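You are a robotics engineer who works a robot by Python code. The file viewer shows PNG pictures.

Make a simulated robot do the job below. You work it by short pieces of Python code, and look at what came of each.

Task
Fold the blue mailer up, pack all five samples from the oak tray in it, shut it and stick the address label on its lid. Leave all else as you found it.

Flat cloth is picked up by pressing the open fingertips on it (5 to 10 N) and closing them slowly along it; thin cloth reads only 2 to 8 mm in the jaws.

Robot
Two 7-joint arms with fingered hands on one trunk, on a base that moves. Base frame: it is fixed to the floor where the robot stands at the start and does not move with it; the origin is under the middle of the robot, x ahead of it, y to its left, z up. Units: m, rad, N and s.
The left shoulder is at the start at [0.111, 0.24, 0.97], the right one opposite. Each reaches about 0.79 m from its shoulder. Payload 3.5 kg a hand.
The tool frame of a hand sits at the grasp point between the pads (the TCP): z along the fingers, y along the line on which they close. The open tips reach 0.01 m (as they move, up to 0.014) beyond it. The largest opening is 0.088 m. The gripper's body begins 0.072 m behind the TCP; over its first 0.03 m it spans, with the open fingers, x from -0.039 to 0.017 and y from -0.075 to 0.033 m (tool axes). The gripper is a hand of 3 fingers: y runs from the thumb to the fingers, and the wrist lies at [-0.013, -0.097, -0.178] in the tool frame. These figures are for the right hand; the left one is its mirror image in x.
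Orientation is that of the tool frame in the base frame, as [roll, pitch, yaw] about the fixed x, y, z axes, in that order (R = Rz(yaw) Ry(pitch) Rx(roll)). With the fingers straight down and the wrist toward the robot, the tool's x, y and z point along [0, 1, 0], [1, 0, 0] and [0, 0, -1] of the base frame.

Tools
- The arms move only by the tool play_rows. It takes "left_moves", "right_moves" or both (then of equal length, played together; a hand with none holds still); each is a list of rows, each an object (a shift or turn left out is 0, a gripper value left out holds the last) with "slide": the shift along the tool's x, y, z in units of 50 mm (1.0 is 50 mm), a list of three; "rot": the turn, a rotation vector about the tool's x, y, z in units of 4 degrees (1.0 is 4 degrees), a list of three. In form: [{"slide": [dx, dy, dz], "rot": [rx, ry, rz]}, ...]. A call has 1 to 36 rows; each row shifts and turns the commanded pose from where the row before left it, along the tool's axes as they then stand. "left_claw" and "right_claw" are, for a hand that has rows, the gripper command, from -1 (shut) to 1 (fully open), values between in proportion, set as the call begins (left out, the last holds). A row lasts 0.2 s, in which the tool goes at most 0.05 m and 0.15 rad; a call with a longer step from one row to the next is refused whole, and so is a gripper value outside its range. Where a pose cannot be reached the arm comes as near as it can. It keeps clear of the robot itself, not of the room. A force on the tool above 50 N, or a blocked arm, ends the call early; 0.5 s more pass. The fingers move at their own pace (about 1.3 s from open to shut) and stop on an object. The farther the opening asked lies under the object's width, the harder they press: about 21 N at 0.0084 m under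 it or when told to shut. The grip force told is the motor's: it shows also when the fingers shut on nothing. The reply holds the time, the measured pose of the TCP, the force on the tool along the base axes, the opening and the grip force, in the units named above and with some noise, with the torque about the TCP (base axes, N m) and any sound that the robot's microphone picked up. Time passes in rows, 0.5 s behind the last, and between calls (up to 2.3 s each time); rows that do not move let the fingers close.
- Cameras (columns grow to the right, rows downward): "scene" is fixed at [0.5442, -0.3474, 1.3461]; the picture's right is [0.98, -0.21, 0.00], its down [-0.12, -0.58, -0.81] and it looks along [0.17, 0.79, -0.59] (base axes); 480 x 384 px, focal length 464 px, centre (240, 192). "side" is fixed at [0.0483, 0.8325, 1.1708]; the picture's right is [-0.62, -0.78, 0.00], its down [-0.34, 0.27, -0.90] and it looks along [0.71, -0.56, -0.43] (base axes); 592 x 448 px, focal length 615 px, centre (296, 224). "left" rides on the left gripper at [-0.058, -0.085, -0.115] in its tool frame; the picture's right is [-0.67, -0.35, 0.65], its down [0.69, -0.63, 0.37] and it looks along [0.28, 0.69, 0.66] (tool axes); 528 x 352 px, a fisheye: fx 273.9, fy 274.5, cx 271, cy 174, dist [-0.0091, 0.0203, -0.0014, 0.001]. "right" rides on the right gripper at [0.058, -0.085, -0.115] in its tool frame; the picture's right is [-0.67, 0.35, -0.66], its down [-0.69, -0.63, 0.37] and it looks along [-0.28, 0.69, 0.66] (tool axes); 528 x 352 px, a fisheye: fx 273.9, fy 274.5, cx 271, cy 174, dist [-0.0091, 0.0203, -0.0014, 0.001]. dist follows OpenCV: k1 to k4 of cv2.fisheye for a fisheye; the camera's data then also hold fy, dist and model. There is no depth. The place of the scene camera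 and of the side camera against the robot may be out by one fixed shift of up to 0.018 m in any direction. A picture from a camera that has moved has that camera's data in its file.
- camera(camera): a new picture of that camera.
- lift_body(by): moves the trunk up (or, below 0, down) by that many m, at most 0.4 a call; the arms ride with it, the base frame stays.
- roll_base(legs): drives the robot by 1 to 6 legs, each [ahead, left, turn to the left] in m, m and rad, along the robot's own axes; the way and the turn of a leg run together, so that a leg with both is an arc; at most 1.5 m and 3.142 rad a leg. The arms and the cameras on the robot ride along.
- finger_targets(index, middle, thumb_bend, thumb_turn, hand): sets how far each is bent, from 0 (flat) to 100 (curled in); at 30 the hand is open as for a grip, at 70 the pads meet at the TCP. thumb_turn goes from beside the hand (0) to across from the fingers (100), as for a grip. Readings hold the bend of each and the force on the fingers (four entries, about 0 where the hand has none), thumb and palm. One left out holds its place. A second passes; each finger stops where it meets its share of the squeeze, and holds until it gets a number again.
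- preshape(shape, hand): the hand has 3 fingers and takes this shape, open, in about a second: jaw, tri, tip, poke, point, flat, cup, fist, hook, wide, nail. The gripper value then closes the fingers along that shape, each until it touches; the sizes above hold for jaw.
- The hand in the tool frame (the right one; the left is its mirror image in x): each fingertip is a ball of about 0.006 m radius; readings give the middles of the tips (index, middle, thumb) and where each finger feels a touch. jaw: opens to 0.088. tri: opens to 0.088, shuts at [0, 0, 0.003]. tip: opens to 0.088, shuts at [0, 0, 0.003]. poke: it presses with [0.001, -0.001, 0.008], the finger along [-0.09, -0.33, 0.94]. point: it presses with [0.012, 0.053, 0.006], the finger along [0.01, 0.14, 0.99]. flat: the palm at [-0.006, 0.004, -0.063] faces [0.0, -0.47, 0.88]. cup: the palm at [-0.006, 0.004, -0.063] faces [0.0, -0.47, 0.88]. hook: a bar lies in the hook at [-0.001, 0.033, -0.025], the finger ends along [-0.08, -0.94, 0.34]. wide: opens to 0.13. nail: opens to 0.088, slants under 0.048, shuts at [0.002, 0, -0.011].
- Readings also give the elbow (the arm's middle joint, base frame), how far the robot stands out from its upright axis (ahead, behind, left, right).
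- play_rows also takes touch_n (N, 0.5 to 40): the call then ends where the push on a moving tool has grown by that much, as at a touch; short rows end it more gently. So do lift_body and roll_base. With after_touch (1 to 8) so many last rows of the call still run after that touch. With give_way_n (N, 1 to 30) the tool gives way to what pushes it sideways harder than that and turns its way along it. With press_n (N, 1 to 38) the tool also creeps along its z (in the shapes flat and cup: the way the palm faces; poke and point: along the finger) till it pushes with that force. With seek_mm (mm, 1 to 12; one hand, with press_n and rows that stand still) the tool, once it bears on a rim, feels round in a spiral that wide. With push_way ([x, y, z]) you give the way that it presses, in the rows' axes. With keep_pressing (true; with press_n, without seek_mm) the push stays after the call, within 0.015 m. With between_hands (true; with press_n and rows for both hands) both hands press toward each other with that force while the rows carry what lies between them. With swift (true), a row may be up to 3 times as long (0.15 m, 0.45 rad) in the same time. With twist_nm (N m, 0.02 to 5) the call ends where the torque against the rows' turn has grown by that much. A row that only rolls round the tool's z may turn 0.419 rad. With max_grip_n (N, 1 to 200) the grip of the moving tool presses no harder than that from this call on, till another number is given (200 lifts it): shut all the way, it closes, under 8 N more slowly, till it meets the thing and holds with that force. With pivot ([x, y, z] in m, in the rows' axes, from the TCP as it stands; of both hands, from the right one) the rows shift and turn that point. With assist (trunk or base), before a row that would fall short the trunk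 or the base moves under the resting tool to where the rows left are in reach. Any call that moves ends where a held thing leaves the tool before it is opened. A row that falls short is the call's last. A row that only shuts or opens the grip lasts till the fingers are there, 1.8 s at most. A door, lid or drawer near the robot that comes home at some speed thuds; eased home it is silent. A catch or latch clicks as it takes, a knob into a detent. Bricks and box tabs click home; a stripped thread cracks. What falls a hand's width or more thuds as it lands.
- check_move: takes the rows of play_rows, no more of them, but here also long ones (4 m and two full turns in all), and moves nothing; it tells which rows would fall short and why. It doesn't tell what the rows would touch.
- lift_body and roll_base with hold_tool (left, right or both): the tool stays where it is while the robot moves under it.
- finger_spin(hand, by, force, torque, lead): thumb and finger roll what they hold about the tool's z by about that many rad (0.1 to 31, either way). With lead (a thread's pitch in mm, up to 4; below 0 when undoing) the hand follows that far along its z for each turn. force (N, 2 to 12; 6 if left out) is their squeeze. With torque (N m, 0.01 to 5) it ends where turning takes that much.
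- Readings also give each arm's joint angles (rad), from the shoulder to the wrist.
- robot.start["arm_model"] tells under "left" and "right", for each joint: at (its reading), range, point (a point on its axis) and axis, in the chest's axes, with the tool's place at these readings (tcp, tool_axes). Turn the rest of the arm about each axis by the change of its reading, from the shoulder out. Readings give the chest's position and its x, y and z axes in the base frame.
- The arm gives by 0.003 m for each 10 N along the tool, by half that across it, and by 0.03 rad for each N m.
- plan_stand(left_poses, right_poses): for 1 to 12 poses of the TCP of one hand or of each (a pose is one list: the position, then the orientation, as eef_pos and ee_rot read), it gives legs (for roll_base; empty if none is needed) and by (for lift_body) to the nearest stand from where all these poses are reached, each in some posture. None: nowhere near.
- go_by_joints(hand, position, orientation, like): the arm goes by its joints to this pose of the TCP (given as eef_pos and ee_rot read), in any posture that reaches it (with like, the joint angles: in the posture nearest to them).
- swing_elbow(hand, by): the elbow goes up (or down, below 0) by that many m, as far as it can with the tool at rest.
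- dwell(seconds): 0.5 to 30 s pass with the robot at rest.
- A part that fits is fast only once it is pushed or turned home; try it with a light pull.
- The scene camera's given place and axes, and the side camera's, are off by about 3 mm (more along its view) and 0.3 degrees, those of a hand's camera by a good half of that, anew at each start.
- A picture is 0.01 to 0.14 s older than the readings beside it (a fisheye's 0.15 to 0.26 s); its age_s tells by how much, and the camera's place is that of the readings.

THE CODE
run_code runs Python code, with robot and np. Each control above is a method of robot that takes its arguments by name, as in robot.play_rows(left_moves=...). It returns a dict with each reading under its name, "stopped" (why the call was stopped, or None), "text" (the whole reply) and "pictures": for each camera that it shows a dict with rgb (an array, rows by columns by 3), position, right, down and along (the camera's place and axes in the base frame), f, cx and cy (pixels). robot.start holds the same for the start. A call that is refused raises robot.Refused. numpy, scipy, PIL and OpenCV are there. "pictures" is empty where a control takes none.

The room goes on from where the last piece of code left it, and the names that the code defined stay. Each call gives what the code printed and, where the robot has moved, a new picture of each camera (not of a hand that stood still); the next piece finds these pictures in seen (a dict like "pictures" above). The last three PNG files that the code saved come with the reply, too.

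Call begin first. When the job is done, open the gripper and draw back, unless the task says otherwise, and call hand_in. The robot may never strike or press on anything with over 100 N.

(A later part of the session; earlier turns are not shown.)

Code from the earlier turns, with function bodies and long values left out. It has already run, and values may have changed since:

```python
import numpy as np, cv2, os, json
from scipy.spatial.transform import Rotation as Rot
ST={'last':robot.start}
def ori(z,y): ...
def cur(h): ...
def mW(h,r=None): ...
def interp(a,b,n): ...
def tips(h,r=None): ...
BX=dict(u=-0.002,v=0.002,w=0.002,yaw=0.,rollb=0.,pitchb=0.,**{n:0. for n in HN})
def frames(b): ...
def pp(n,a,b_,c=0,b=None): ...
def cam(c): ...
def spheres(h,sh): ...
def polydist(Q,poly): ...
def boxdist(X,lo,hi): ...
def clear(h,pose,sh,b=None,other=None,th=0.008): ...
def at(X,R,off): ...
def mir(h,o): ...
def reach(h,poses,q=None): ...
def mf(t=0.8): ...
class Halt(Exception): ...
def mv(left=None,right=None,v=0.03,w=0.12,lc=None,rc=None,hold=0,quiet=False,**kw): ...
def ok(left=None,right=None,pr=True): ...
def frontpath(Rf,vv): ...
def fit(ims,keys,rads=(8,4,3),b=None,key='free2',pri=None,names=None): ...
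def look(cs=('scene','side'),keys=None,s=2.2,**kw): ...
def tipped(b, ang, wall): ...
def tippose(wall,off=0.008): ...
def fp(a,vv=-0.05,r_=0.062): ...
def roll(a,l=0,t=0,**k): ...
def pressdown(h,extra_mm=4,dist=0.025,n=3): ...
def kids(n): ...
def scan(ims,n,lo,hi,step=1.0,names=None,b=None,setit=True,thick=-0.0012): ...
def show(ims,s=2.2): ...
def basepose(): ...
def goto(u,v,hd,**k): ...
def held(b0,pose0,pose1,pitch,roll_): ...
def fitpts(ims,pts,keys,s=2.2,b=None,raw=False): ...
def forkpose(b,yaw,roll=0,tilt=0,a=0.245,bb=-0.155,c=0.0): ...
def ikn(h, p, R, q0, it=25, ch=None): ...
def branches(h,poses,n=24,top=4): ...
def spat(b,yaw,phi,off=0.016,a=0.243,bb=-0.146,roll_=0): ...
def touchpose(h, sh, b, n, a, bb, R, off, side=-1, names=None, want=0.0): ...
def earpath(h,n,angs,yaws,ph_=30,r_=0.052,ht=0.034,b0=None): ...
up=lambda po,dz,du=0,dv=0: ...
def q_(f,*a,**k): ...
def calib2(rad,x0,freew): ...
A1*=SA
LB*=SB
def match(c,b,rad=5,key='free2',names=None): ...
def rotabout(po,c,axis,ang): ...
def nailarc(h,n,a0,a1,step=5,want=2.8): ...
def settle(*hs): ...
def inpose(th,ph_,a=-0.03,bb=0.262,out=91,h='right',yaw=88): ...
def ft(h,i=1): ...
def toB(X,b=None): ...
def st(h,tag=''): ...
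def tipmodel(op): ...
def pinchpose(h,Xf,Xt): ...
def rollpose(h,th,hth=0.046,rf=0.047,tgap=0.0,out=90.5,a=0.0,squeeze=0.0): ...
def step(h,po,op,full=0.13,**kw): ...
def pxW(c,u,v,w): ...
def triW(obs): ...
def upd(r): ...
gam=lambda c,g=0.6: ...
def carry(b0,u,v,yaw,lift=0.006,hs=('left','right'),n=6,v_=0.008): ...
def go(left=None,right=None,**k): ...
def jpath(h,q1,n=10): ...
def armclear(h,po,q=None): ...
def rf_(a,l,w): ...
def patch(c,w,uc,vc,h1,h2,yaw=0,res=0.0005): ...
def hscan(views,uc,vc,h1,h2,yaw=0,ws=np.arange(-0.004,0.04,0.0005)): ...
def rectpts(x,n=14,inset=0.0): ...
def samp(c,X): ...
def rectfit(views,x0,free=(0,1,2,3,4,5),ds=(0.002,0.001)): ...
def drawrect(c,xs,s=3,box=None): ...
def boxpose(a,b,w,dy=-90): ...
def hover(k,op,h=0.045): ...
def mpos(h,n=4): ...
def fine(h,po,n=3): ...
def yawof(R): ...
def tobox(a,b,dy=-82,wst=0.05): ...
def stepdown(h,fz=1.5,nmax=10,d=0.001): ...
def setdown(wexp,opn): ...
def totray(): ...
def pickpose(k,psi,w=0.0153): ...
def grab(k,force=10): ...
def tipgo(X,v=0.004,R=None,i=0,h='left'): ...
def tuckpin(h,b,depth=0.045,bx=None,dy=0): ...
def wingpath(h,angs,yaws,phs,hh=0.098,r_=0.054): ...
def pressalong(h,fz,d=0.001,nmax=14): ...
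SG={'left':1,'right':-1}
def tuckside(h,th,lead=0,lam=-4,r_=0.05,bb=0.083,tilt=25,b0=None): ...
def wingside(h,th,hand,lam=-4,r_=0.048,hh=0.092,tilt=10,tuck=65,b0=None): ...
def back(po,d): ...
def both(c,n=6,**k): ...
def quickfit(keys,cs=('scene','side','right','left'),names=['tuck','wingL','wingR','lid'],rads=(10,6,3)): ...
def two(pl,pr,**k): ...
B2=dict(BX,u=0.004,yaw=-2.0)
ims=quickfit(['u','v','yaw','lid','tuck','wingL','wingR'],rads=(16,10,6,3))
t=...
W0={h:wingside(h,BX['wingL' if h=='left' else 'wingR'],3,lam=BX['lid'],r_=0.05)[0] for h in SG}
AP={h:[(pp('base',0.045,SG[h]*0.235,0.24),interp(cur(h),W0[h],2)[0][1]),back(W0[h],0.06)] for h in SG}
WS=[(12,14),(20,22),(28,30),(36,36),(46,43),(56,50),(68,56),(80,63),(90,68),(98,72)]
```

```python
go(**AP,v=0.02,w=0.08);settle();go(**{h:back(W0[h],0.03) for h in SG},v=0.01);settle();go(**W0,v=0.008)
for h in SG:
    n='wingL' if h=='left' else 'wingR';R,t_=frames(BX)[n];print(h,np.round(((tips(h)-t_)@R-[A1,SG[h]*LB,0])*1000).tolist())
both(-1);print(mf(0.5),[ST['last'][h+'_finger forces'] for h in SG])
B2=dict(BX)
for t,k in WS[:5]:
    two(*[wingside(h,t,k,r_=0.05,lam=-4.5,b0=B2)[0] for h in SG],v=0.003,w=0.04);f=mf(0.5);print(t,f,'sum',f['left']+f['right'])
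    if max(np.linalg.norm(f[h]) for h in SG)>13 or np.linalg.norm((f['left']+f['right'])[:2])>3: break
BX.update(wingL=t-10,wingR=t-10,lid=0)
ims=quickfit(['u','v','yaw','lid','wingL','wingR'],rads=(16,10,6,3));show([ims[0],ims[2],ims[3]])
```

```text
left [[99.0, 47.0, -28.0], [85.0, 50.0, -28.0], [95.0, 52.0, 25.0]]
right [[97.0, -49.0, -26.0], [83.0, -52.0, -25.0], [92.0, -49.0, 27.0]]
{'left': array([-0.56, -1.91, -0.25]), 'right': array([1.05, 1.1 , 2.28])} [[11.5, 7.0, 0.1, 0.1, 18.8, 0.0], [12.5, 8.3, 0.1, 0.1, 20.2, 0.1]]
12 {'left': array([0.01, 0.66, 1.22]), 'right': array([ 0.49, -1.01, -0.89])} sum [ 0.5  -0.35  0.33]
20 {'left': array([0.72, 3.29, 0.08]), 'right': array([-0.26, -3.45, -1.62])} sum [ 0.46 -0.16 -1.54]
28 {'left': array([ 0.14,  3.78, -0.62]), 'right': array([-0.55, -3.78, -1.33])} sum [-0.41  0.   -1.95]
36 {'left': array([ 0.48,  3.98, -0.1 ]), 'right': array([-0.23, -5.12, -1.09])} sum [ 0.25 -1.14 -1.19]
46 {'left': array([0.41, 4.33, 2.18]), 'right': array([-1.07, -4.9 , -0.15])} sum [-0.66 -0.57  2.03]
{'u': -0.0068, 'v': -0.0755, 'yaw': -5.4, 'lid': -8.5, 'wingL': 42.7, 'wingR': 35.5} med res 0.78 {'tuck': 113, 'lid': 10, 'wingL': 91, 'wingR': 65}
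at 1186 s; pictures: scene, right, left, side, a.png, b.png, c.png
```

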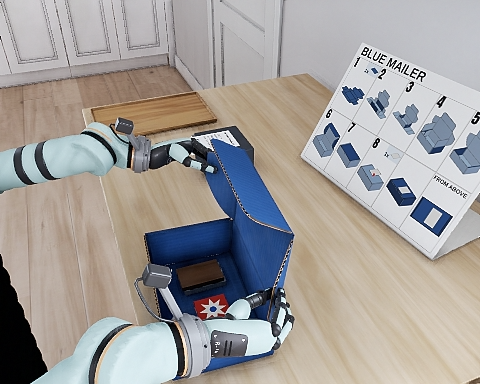

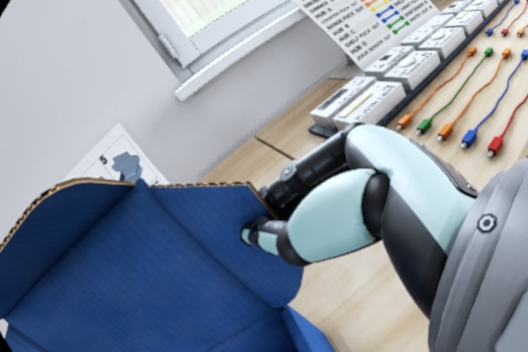

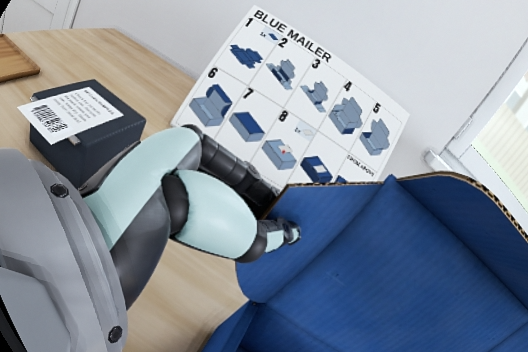

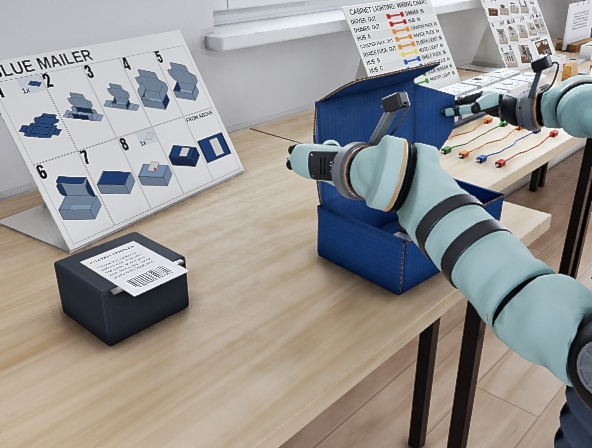

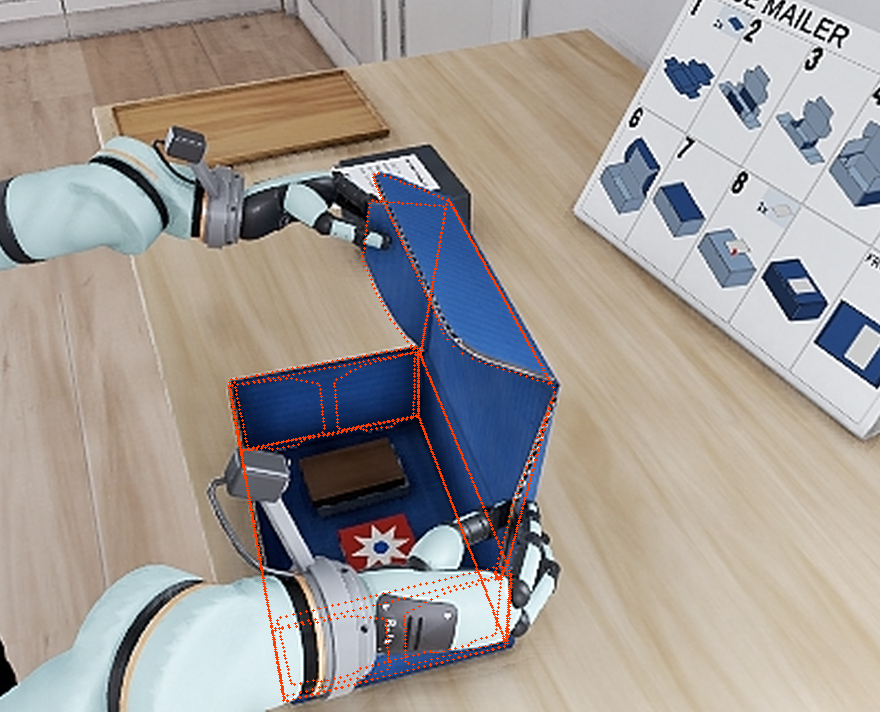

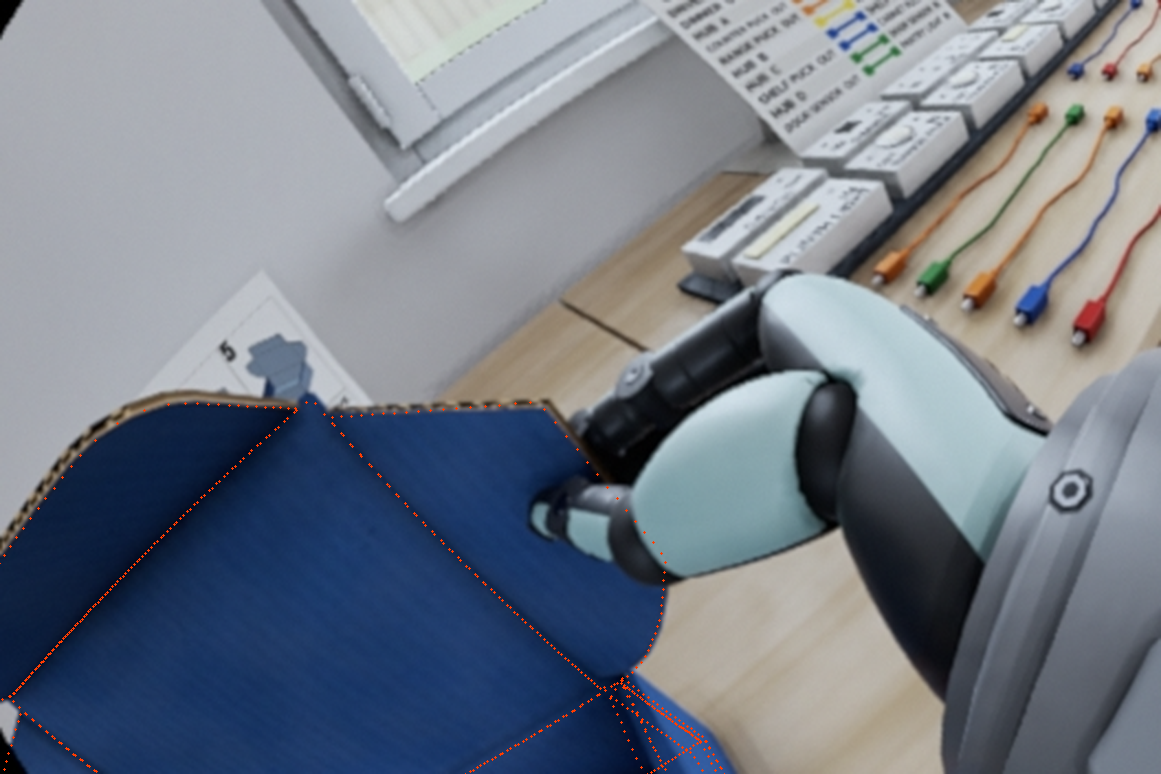

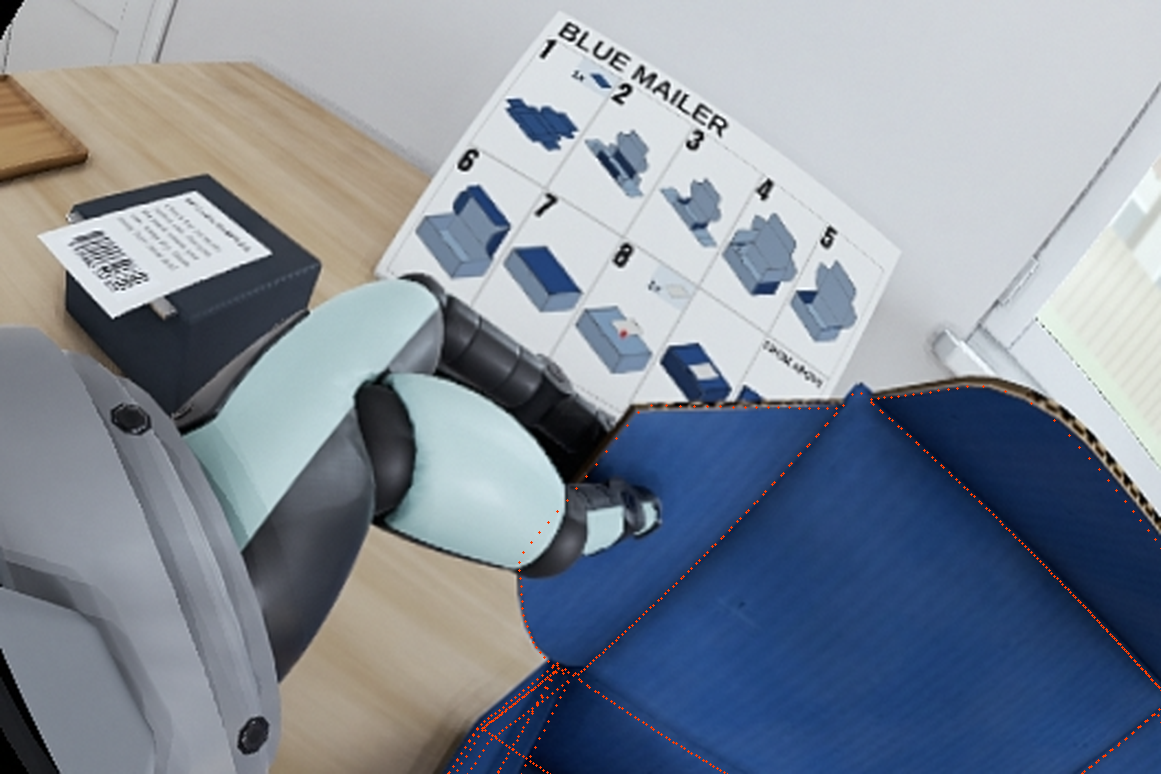

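```python
for t,k in [(56,52),(66,58),(75,62),(83,64)]:
    two(*[up(wingside(h,t,k,r_=0.05,lam=-4.5,b0=B2)[0],-0.0005,0.002) for h in SG],v=0.003,w=0.04);f=mf(0.5);print(t,f,'sum',f['left']+f['right'])
    if max(np.linalg.norm(f[h]) for h in SG)>13 or np.linalg.norm((f['left']+f['right'])[:2])>3: break
BX.update(wingL=t-2,wingR=t-6)
ims=quickfit(['u','v','yaw','lid','wingL','wingR'],rads=(16,10,6,3));show([ims[0],ims[2],ims[3]])
for h in SG:
    n='wingL' if h=='left' else 'wingR';R,t_=frames(BX)[n];print(h,np.round(((tips(h)-t_)@R-[A1,SG[h]*LB,0])*1000).tolist(),ST['last'][h+'_finger forces'])
```

```text
56 {'left': array([0.36, 3.84, 2.34]), 'right': array([-0.95, -3.98,  1.43])} sum [-0.59 -0.14  3.77]
66 {'left': array([-0.52,  4.13,  2.41]), 'right': array([-0.16, -4.01,  0.81])} sum [-0.68  0.12  3.22]
75 {'left': array([-0.23,  4.18,  4.06]), 'right': array([-1.02, -3.71,  0.58])} sum [-1.25  0.47  4.64]
83 {'left': array([0.85, 4.83, 3.18]), 'right': array([-1.48, -3.98,  1.6 ])} sum [-0.63  0.85  4.78]
{'u': -0.0025, 'v': -0.0751, 'yaw': -5.2, 'lid': -8.3, 'wingL': 81.9, 'wingR': 79.1} med res 0.49 {'tuck': 110, 'lid': 10, 'wingL': 48, 'wingR': 44}
left [[95.0, 47.0, -2.0], [81.0, 49.0, -4.0], [91.0, 50.0, 6.0]] [15.7, 9.3, 0.1, 0.0, 20.1, 0.1]
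right [[96.0, -45.0, -7.0], [79.0, -47.0, -8.0], [91.0, -48.0, 2.0]] [15.0, 8.7, 0.0, 0.0, 20.3, 0.0]
at 1194 s; pictures: scene, right, left, side, a.png, b.png, c.png
```

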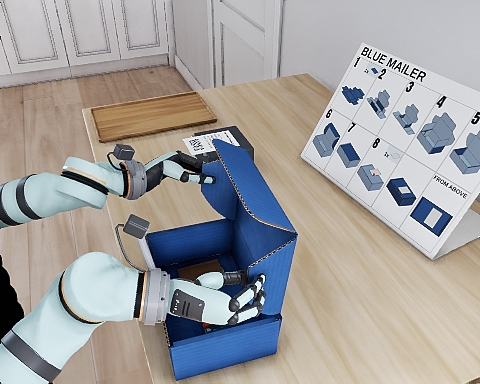

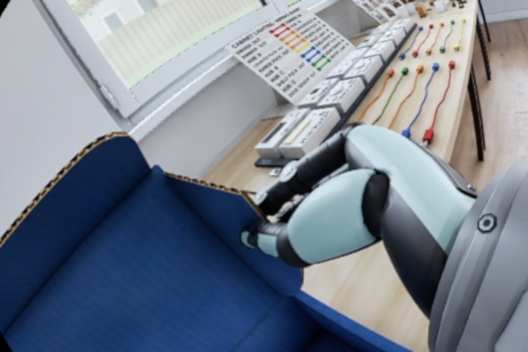

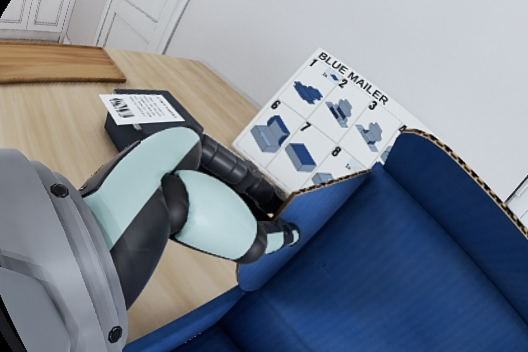

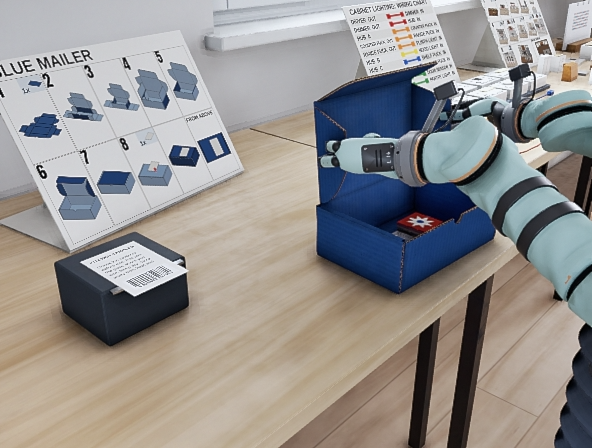

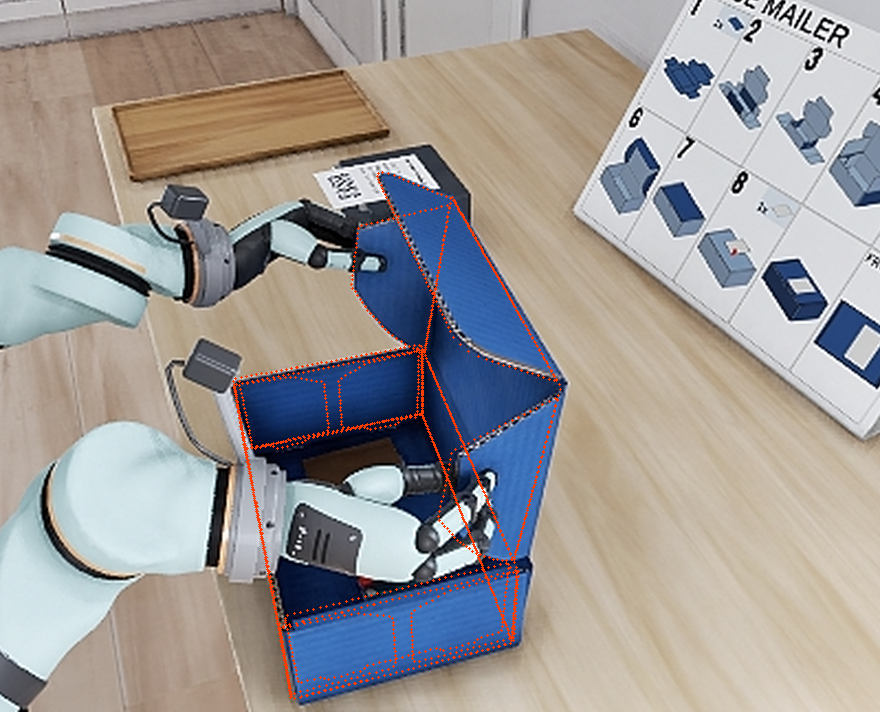

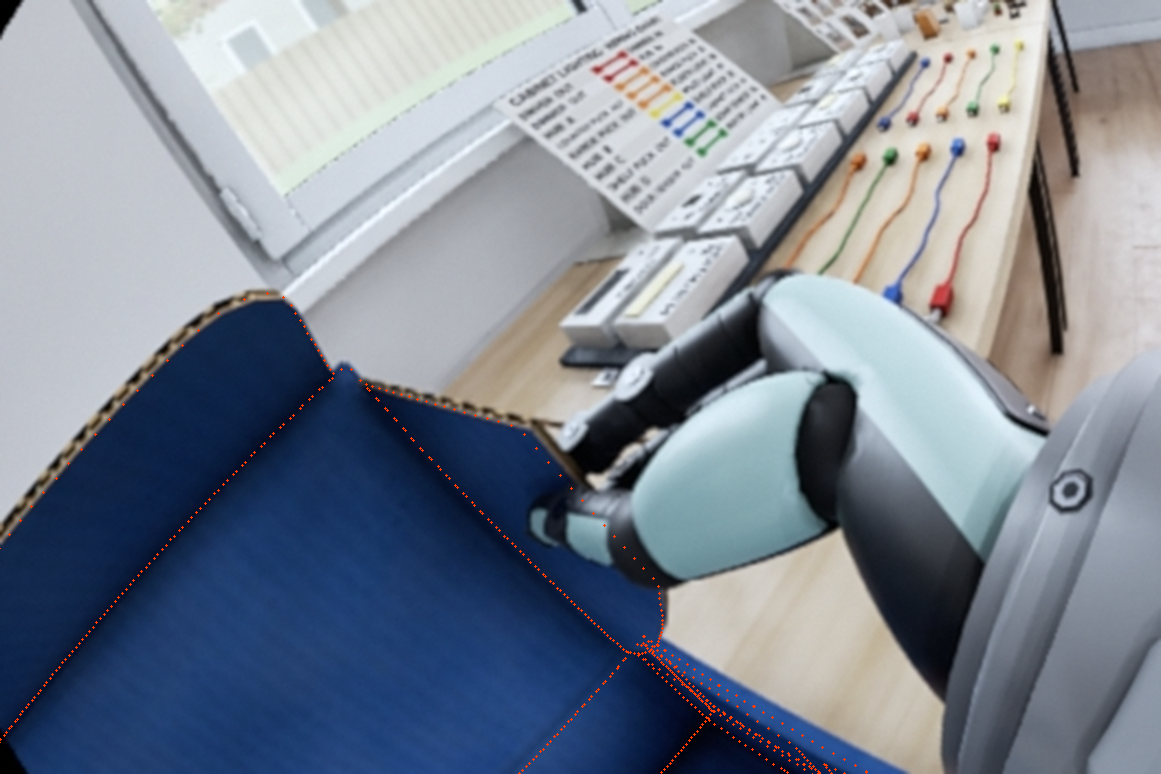

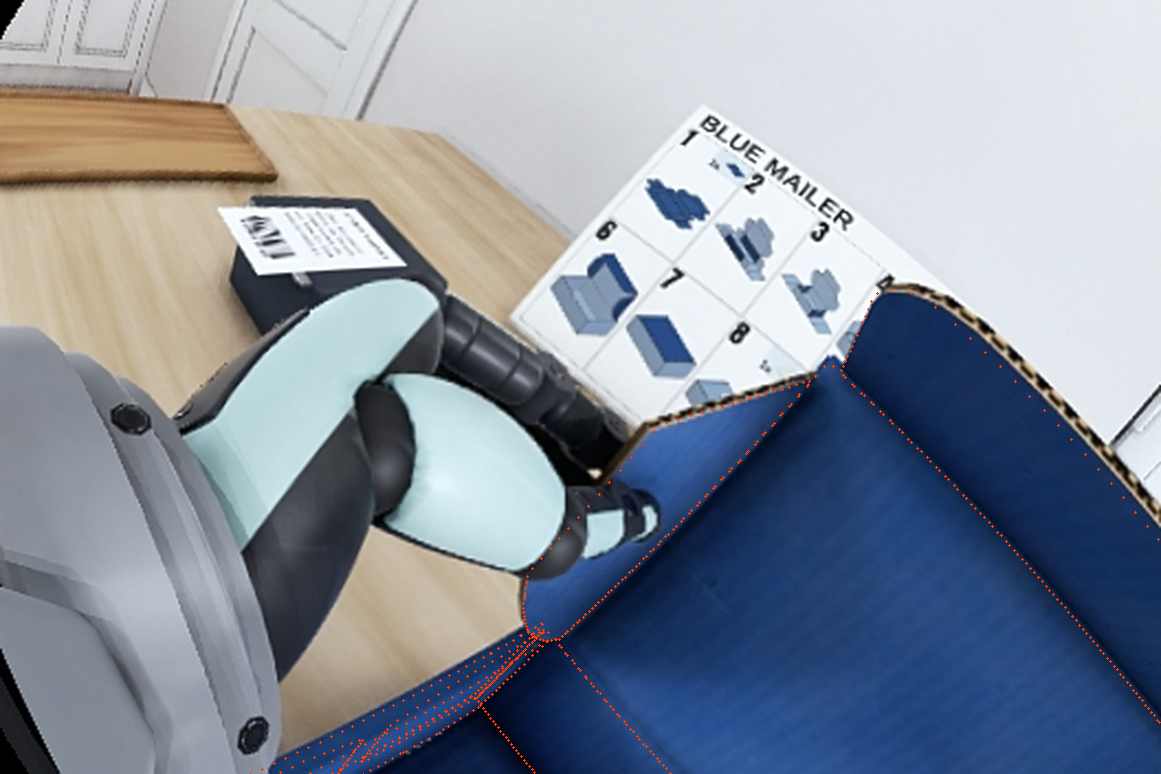

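```python
def wingclose(h,lam,el,th=95,hand=66,r_=0.049,hh=0.091,b0=None):
    # el: hand's rise about the wing normal, relative to the lid
    s=SG[h];n='wingL' if s>0 else 'wingR';b=dict(b0 or BX,lid=lam,wingL=th,wingR=th);Rt=frames(dict(b,**{n:hand}))[n][0]
    z=-s*Rt[:,1]*np.cos(np.radians(10))-Rt[:,0]*np.sin(np.radians(10));R=ori(z,-Rt[:,2])
    ax=frames(b)['lid'][0][:,1];R=Rot.from_rotvec(ax*np.radians(el-10)).as_matrix()@R
    return (pp(n,A1+hh,s*(LB+r_),-0.0012,b)-0.003*R[:,2],R),b
for lam in(0,20,35,45,52):
    for el in(10,25,35,45,55):
        po,b=wingclose('left',lam,el);cl=clear('left',po,-1,b,th=0.015,other=(wingclose('right',lam,el)[0],-1))
        print(lam,el,{k:v for k,v in cl.items() if k not in('feL','beL')},'wrist',np.round(toB((po[0]+po[1]@[.013,-.097,-.178])[None])[0],3))
```

```text
0 10 {'wingL': ('thumb', -4.1)} wrist [-0.175  0.093  0.188]
0 25 {'wingL': ('thumb', -4.2)} wrist [-0.162  0.093  0.24 ]
0 35 {'wingL': ('thumb', -4.9)} wrist [-0.147  0.093  0.272]
0 45 {'wingL': ('thumb', -5.5)} wrist [-0.126  0.093  0.301]
0 55 {'wingL': ('thumb', -7.1)} wrist [-0.101  0.093  0.326]
20 10 {'wingL': ('thumb', -4.1)} wrist [-0.197  0.093  0.095]
20 25 {'wingL': ('thumb', -4.2)} wrist [-0.204  0.093  0.148]
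20 35 {'wingL': ('thumb', -4.9)} wrist [-0.2    0.093  0.183]
20 45 {'wingL': ('thumb', -5.5)} wrist [-0.191  0.093  0.218]
20 55 {'wingL': ('thumb', -7.1)} wrist [-0.175  0.093  0.25 ]
35 10 {'front': ('thumb', 1.2), 'wingL': ('thumb', -4.1), 'outL': ('thumb', -0.0), 'spL': ('thumb', 0.6), 'inL': ('thumb', 2.1), 'table': ('wrist', 13.7)} wrist [-0.193  0.093  0.023]
35 25 {'wingL': ('thumb', -4.2)} wrist [-0.213  0.093  0.072]
35 35 {'wingL': ('thumb', -4.9)} wrist [-0.219  0.093  0.108]
35 45 {'wingL': ('thumb', -5.5)} wrist [-0.218  0.093  0.143]
35 55 {'wingL': ('thumb', -7.1)} wrist [-0.212  0.093  0.179]
45 10 {'base': ('ring', 14.8), 'front': ('thumb', -12.3), 'wingL': ('thumb', -4.1), 'outL': ('thumb', -8.0), 'spL': ('thumb', -6.0), 'inL': ('thumb', -12.4), 'table': ('wrist', -20.6)} wrist [-0.179  0.093 -0.023]
45 25 {'front': ('thumb', -5.0), 'wingL': ('thumb', -4.2), 'outL': ('thumb', -2.6), 'spL': ('thumb', -5.7), 'inL': ('thumb', -5.0), 'table': ('ring', 13.6)} wrist [-0.208  0.093  0.022]
45 35 {'front': ('thumb', 6.4), 'wingL': ('thumb', -4.9), 'outL': ('thumb', 6.5), 'spL': ('thumb', 4.6), 'inL': ('thumb', 5.4)} wrist [-0.219  0.093  0.056]
45 45 {'wingL': ('thumb', -5.5), 'outL': ('middle', 12.9), 'spL': ('middle', 11.6), 'inL': ('middle', 12.8)} wrist [-0.225  0.093  0.091]
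45 55 {'wingL': ('thumb', -7.1), 'outL': ('middle', 12.4), 'spL': ('middle', 11.1), 'inL': ('middle', 12.3)} wrist [-0.225  0.093  0.127]
52 10 {'base': ('palm', 7.3), 'front': ('thumb', -13.7), 'wingL': ('thumb', -4.1), 'outL': ('thumb', -9.1), 'spL': ('thumb', 1.1), 'inL': ('thumb', -12.6), 'table': ('wrist', -33.5)} wrist [-0.165  0.093 -0.054]
52 25 {'front': ('thumb', -12.0), 'wingL': ('thumb', -4.2), 'outL': ('thumb', -4.2), 'spL': ('thumb', -2.1), 'inL': ('thumb', -10.0), 'table': ('ring', -11.0)} wrist [-0.199  0.093 -0.012]
52 35 {'front': ('thumb', -11.1), 'wingL': ('thumb', -4.9), 'outL': ('thumb', -2.2), 'spL': ('thumb', -7.1), 'inL': ('thumb', -8.1), 'table': ('ring', 10.5)} wrist [-0.215  0.093  0.02 ]
52 45 {'front': ('thumb', -2.1), 'wingL': ('thumb', -5.5), 'outL': ('middle', 1.2), 'spL': ('thumb', -2.7), 'inL': ('thumb', -2.4)} wrist [-0.225  0.093  0.054]
52 55 {'front': ('thumb', 7.8), 'wingL': ('thumb', -7.1), 'outL': ('middle', 0.6), 'spL': ('middle', -0.9), 'inL': ('middle', 0.7)} wrist [-0.229  0.093  0.09 ]
at 1194 s; pictures: none, as the robot has not moved
```

```python
B2=dict(BX)
DL={h:cur(h)[0]-wingclose(h,BX['lid'],10,th=BX['wingL' if h=='left' else 'wingR'],hand=64,b0=B2)[0][0] for h in SG};print(DL)
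def elof(lam): return float(np.interp(lam,[-8,10,46,50],[10,18,46,51]))
ADJ=np.zeros(3)
def cpose(h,lam,th,hand=70):
    p,R=wingclose(h,lam,elof(lam),th=th,hand=hand,b0=B2)[0];return (p+DL[h]+ADJ,R)
print(ok(**{h:[cpose(h,-8,90,67),cpose(h,-7,96)]+[cpose(h,l,96) for l in(0,10,20,30,38,46)] for h in SG}))
both(-1,2,max_grip_n=11)
def cstep(lam,th,hand=70,adm=True):
    global ADJ
    two(*[cpose(h,lam,th,hand) for h in SG],v=0.003,w=0.04);f=mf(0.5);s=f['left']+f['right'];print(lam,th,f,'sum',s,[ST['last'][h+'_finger forces'][4] for h in SG])
    if adm and abs(s[0])>0.8: ADJ[0]+=0.0005*np.sign(s[0])
    return max(np.linalg.norm(f[h]) for h in SG)<13 and np.linalg.norm(s[:2])<4
for lam,th,hd in[(-8,89,67),(-7,96,70),(-1,96,70),(5,96,70),(11,96,70),(18,96,70)]:
    if not cstep(lam,th,hd): break
BX.update(wingL=95,wingR=95,lid=lam)
ims=quickfit(['u','v','yaw','lid','wingL','wingR'],rads=(12,8,5,3));show([ims[0],ims[2],ims[3]])
```

```text
{'left': array([ 0.0018, -0.0051, -0.002 ]), 'right': array([ 0.0053, -0.0014, -0.002 ])}
["left hand would fall short: row 6, 7, 8 (row 6: the arm would meet the robot's body; short by 0.013 m and 0.035 rad; another posture of the arm reaches the last pose; with assist the robot looks for a place from which the rows are in reach)", "right hand would fall short: row 4, 5, 6, 7, 8 (row 4: the arm would meet the robot's body; short by 0.003 m and 0.017 rad; another posture of the arm reaches the last pose; with assist the robot looks for a place from which the rows are in reach)"]
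False
-8 89 {'left': array([-0.55,  4.71,  4.76]), 'right': array([-1.25, -3.85,  1.57])} sum [-1.8   0.86  6.33] [11.0, 12.5]
-7 96 {'left': array([-0.95,  6.64,  3.16]), 'right': array([-0.62, -4.41,  3.85])} sum [-1.57  2.23  7.01] [11.9, 12.8]
-1 96 {'left': array([1.68, 5.17, 1.59]), 'right': array([-1.13, -4.62,  3.25])} sum [0.55 0.55 4.84] [11.5, 13.3]
5 96 {'left': array([-0.6 ,  5.75,  1.61]), 'right': array([ 0.37, -4.56,  3.8 ])} sum [-0.23  1.19  5.41] [12.2, 12.8]
["right hand would fall short: row 1 (row 1: the arm would meet the robot's body; short by 0.005 m and 0.035 rad; another posture of the arm reaches the last pose; with assist the robot looks for a place from which the rows are in reach)"]
halt not in reach; nothing moved
Traceback (most recent call last):
  File "code150", line 15, in <module>
    if not cstep(lam,th,hd): break
           ~~~~~^^^^^^^^^^^
  File "code150", line 11, in cstep
    two(*[cpose(h,lam,th,hand) for h in SG],v=0.003,w=0.04);f=mf(0.5);s=f['left']+f['right'];print(lam,th,f,'sum',s,[ST['last'][h+'_finger forces'][4] for h in SG])
    ~~~^^^^^^^^^^^^^^^^^^^^^^^^^^^^^^^^^^^^^^^^^^^^^^^^^^^^
  File "code142", line 8, in two
    try: return go(left=pl,right=pr,**k)
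                ~~^^^^^^^^^^^^^^^^^^^^^^
  File "code80", line 3, in go
    if not ok(left=left,right=right): raise Halt('not in reach; nothing moved')
                                      ^^^^^^^^^^^^^^^^^^^^^^^^^^^^^^^^^^^^^^^^^
Halt: not in reach; nothing moved
at 1201 s; pictures: scene, right, left, side
```

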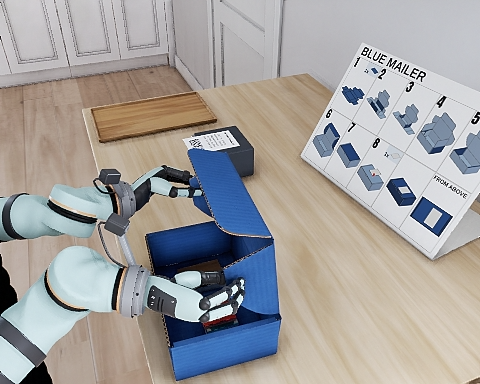

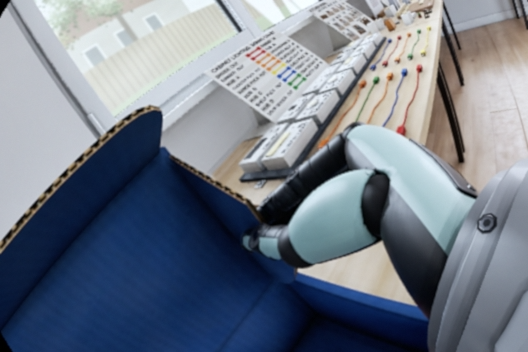

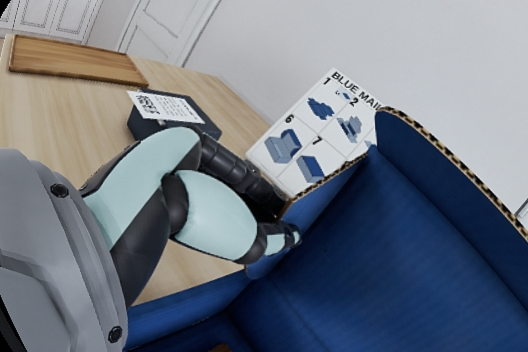

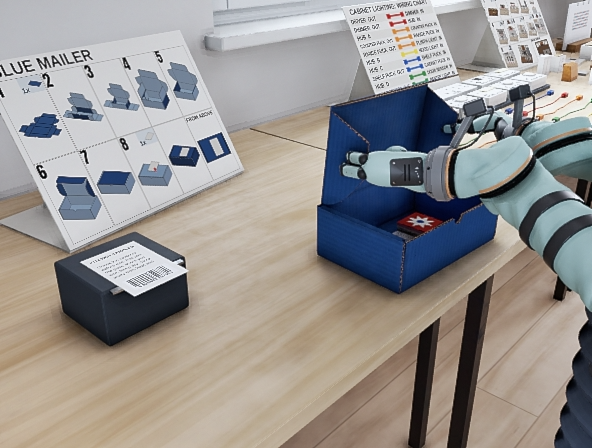

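```python
m0={h:mW(h)[0] for h in SG};c0={h:cur(h) for h in SG}
roll(-0.12,0,0,hold_tool='both')
f=mf(0.5);print(f,{h:np.round((mW(h)[0]-m0[h])*1000,1) for h in SG},ST['last']['left_joint angles'],ST['last']['right_joint angles'])
print(ok(**{h:[cpose(h,l,96) for l in(10,20,30,38,46)] for h in SG}))
BX.update(wingL=95,wingR=95,lid=5)
ims=quickfit(['u','v','yaw','lid','wingL','wingR'],rads=(12,8,5,3));show([ims[0],ims[2],ims[3]])
```

```text
base at [-0.5763 -0.0825] heading -0.2 None []
{'left': array([0.26, 5.46, 2.45]), 'right': array([-1.44, -4.36,  2.1 ])} {'left': array([-1.3, -1.1, -2.2]), 'right': array([-1.1, -1.3, -0.7])} [0.368, -0.002, -0.342, 1.525, -0.81, -0.887, 2.812] [0.365, -0.112, -0.374, 1.477, -0.955, -1.122, 3.011]
["left hand would fall short: row 3, 4, 5 (row 3: the arm would meet the robot's body; short by 0.012 m and 0.017 rad; another posture of the arm reaches the last pose; with assist the robot looks for a place from which the rows are in reach)", "right hand would fall short: row 1, 2, 3, 4, 5 (row 1: the arm would meet the robot's body; short by 0.008 m and 0.035 rad; another posture of the arm reaches the last pose; with assist the robot looks for a place from which the rows are in reach)"]
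False
{'u': -0.0049, 'v': -0.078, 'yaw': -4.0, 'lid': 2.8, 'wingL': 97.6, 'wingR': 95.4} med res 0.41 {'tuck': 58, 'lid': 8, 'wingR': 40, 'wingL': 41}
at 1205 s; pictures: scene, side, a.png, b.png, c.png
```

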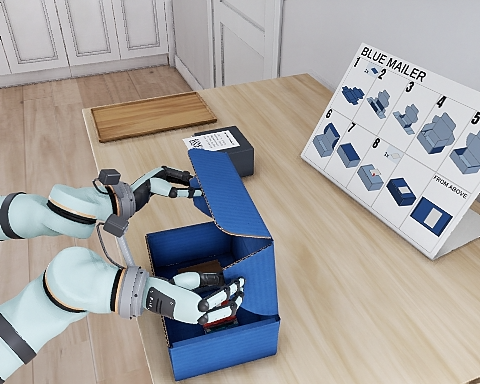

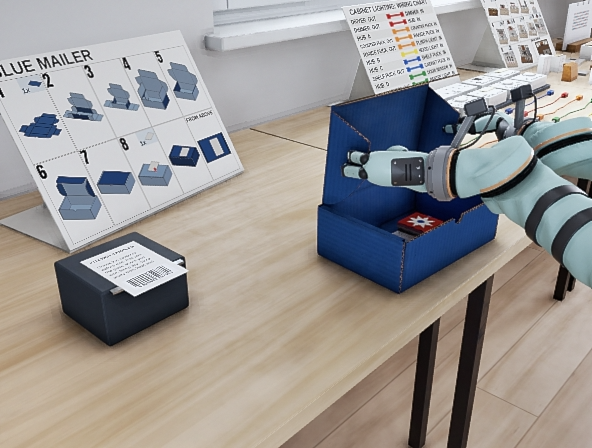

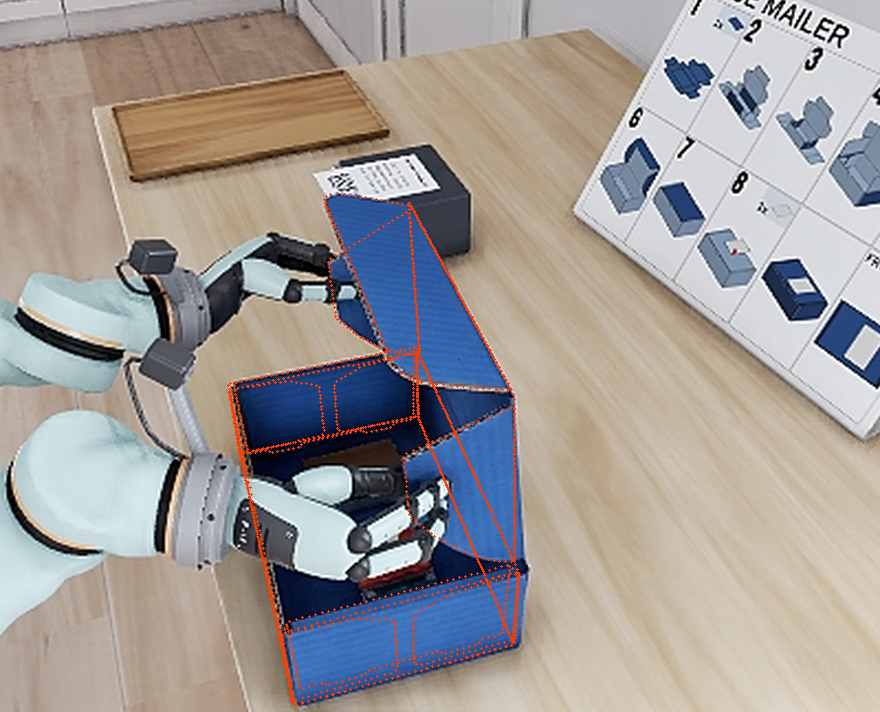

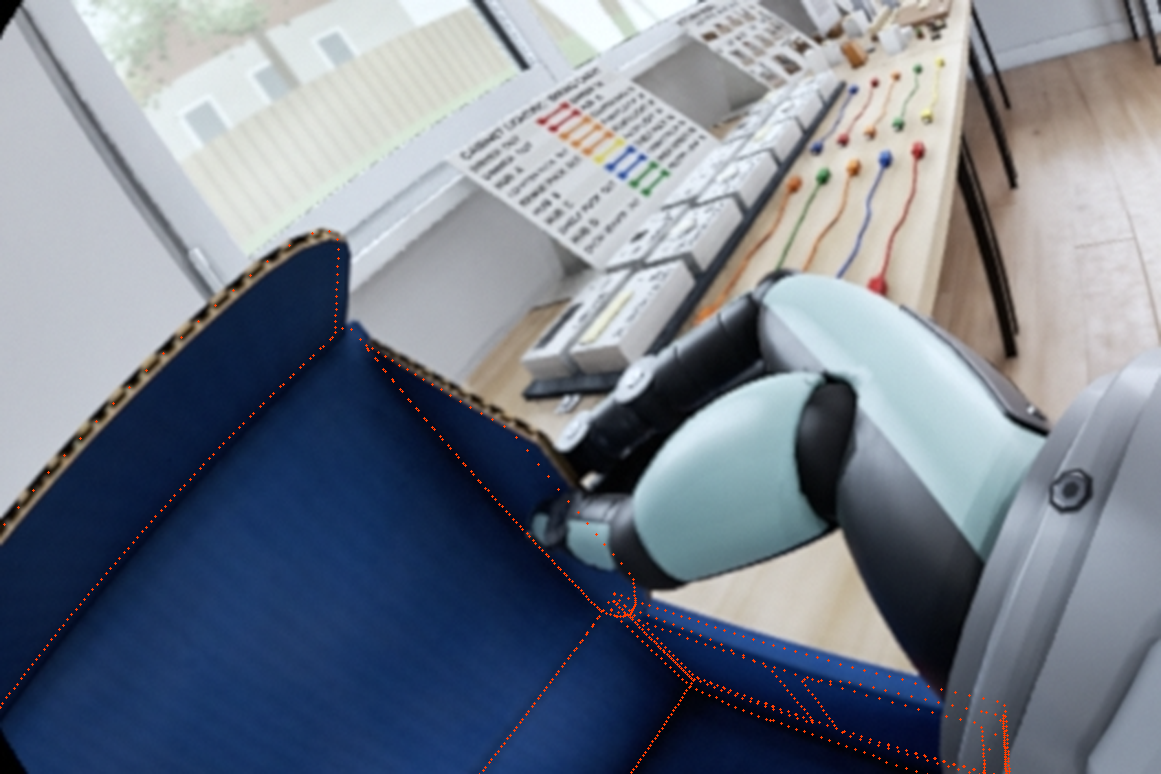

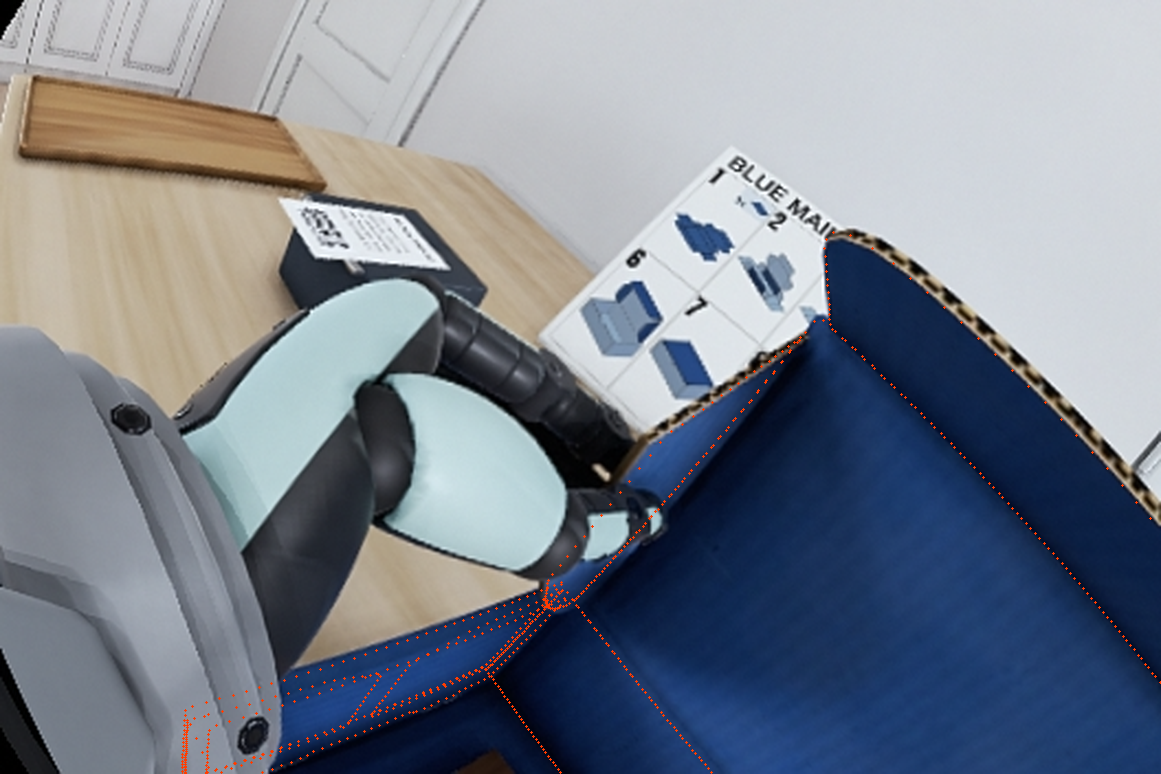

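```python
def vpose(h,lam,el,th,hand):
    p,R=wingclose(h,lam,el,th=th,hand=hand,b0=B2)[0];return (p+DL[h]+ADJ,R)
for hand in(70,66,62,58):
    for els in([18,26,34,40,46],[30,42,50,54,55],[10,14,24,34,42]):
        tg={h:[vpose(h,l,e,96,hand) for l,e in zip((10,20,30,38,46),els)] for h in SG}
        print(hand,els,ok(**tg,pr=False),[ok(**{h:tg[h]},pr=False) for h in SG])
for h in SG:
    print(h);reach(h,[cpose(h,l,96) for l in(10,20,30,38,46)]);branches(h,[cpose(h,l,96) for l in(5,20,30,38,46)],top=3)
```

```text
70 [18, 26, 34, 40, 46] False [False, False]
70 [30, 42, 50, 54, 55] False [True, False]
70 [10, 14, 24, 34, 42] False [False, False]
66 [18, 26, 34, 40, 46] False [False, False]
66 [30, 42, 50, 54, 55] False [True, False]
66 [10, 14, 24, 34, 42] False [False, False]
62 [18, 26, 34, 40, 46] False [False, False]
62 [30, 42, 50, 54, 55] False [True, False]
62 [10, 14, 24, 34, 42] False [False, False]
58 [18, 26, 34, 40, 46] False [False, False]
58 [30, 42, 50, 54, 55] True [True, True]
58 [10, 14, 24, 34, 42] False [False, False]
left
    [ 0.35  0.02 -0.36  1.48 -0.94 -0.83  2.94] e 0.0000 elbow [-0.44  0.14  0.17]
    [ 0.27 -0.11 -0.23  1.46 -1.23 -0.64  2.97] e 0.0003 elbow [-0.47  0.11  0.16]
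    [ 0.22 -0.2  -0.14  1.42 -1.57 -0.51  2.97] e 0.0562 elbow [-0.48  0.09  0.16]
    [ 0.22 -0.1  -0.25  1.38 -1.57 -0.63  2.97] e 0.1154 elbow [-0.48  0.11  0.16]
    [ 0.24 -0.02 -0.34  1.32 -1.57 -0.74  2.97] e 0.1684 elbow [-0.48  0.13  0.16]
  score 0.81 [ 1.16  0.59 -1.64  1.52  0.25 -1.75 -2.21] -> [ 0.95  0.47 -1.65  1.33 -0.05 -1.86 -1.98] err 0.0000 elbow w 0.27 minq6 1.75
  score 0.71 [ 0.96  0.58 -1.36  1.52  2.18  1.64 -0.3 ] -> [ 0.65  0.42 -1.19  1.32  1.69  1.54 -0.11] err 0.0000 elbow w 0.22 minq6 1.54
  score -16.81 [ 0.33 -0.19 -0.13  1.49 -0.97 -0.64  2.6 ] -> [ 0.24 -0.02 -0.35  1.32 -1.57 -0.75  2.97] err 0.1684 elbow w 0.16 minq6 0.53
right
    [ 0.3  -0.33 -0.14  1.42 -1.39 -0.79  2.97] e 0.0065 elbow [-0.47 -0.22  0.18]
    [ 0.25 -0.35 -0.13  1.4  -1.57 -0.75  2.97] e 0.0505 elbow [-0.48 -0.22  0.18]
    [ 0.23 -0.27 -0.23  1.36 -1.57 -0.85  2.97] e 0.1008 elbow [-0.48 -0.24  0.17]
    [ 0.23 -0.21 -0.3   1.31 -1.57 -0.93  2.97] e 0.1410 elbow [-0.48 -0.25  0.16]
    [ 0.24 -0.16 -0.35  1.25 -1.57 -1.01  2.97] e 0.1809 elbow [-0.48 -0.26  0.16]
  score 0.65 [ 0.91  0.43 -1.27  1.47  0.11 -1.92 -2.41] -> [ 0.83  0.32 -1.45  1.24 -0.05 -2.02 -2.06] err 0.0000 elbow w 0.23 minq6 1.95
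  score 0.63 [ 1.41  0.4  -1.96  1.46  0.82 -2.08 -1.78] -> [ 1.01  0.31 -1.74  1.24  0.34 -2.2  -1.79] err 0.0000 elbow w 0.27 minq6 2.09
  score 0.50 [ 0.49  0.09 -0.61  1.45  1.7   1.37 -0.7 ] -> [ 0.44  0.12 -0.8   1.23  1.37  1.46 -0.26] err 0.0000 elbow w 0.17 minq6 1.38
at 1205 s; pictures: scene, side
```

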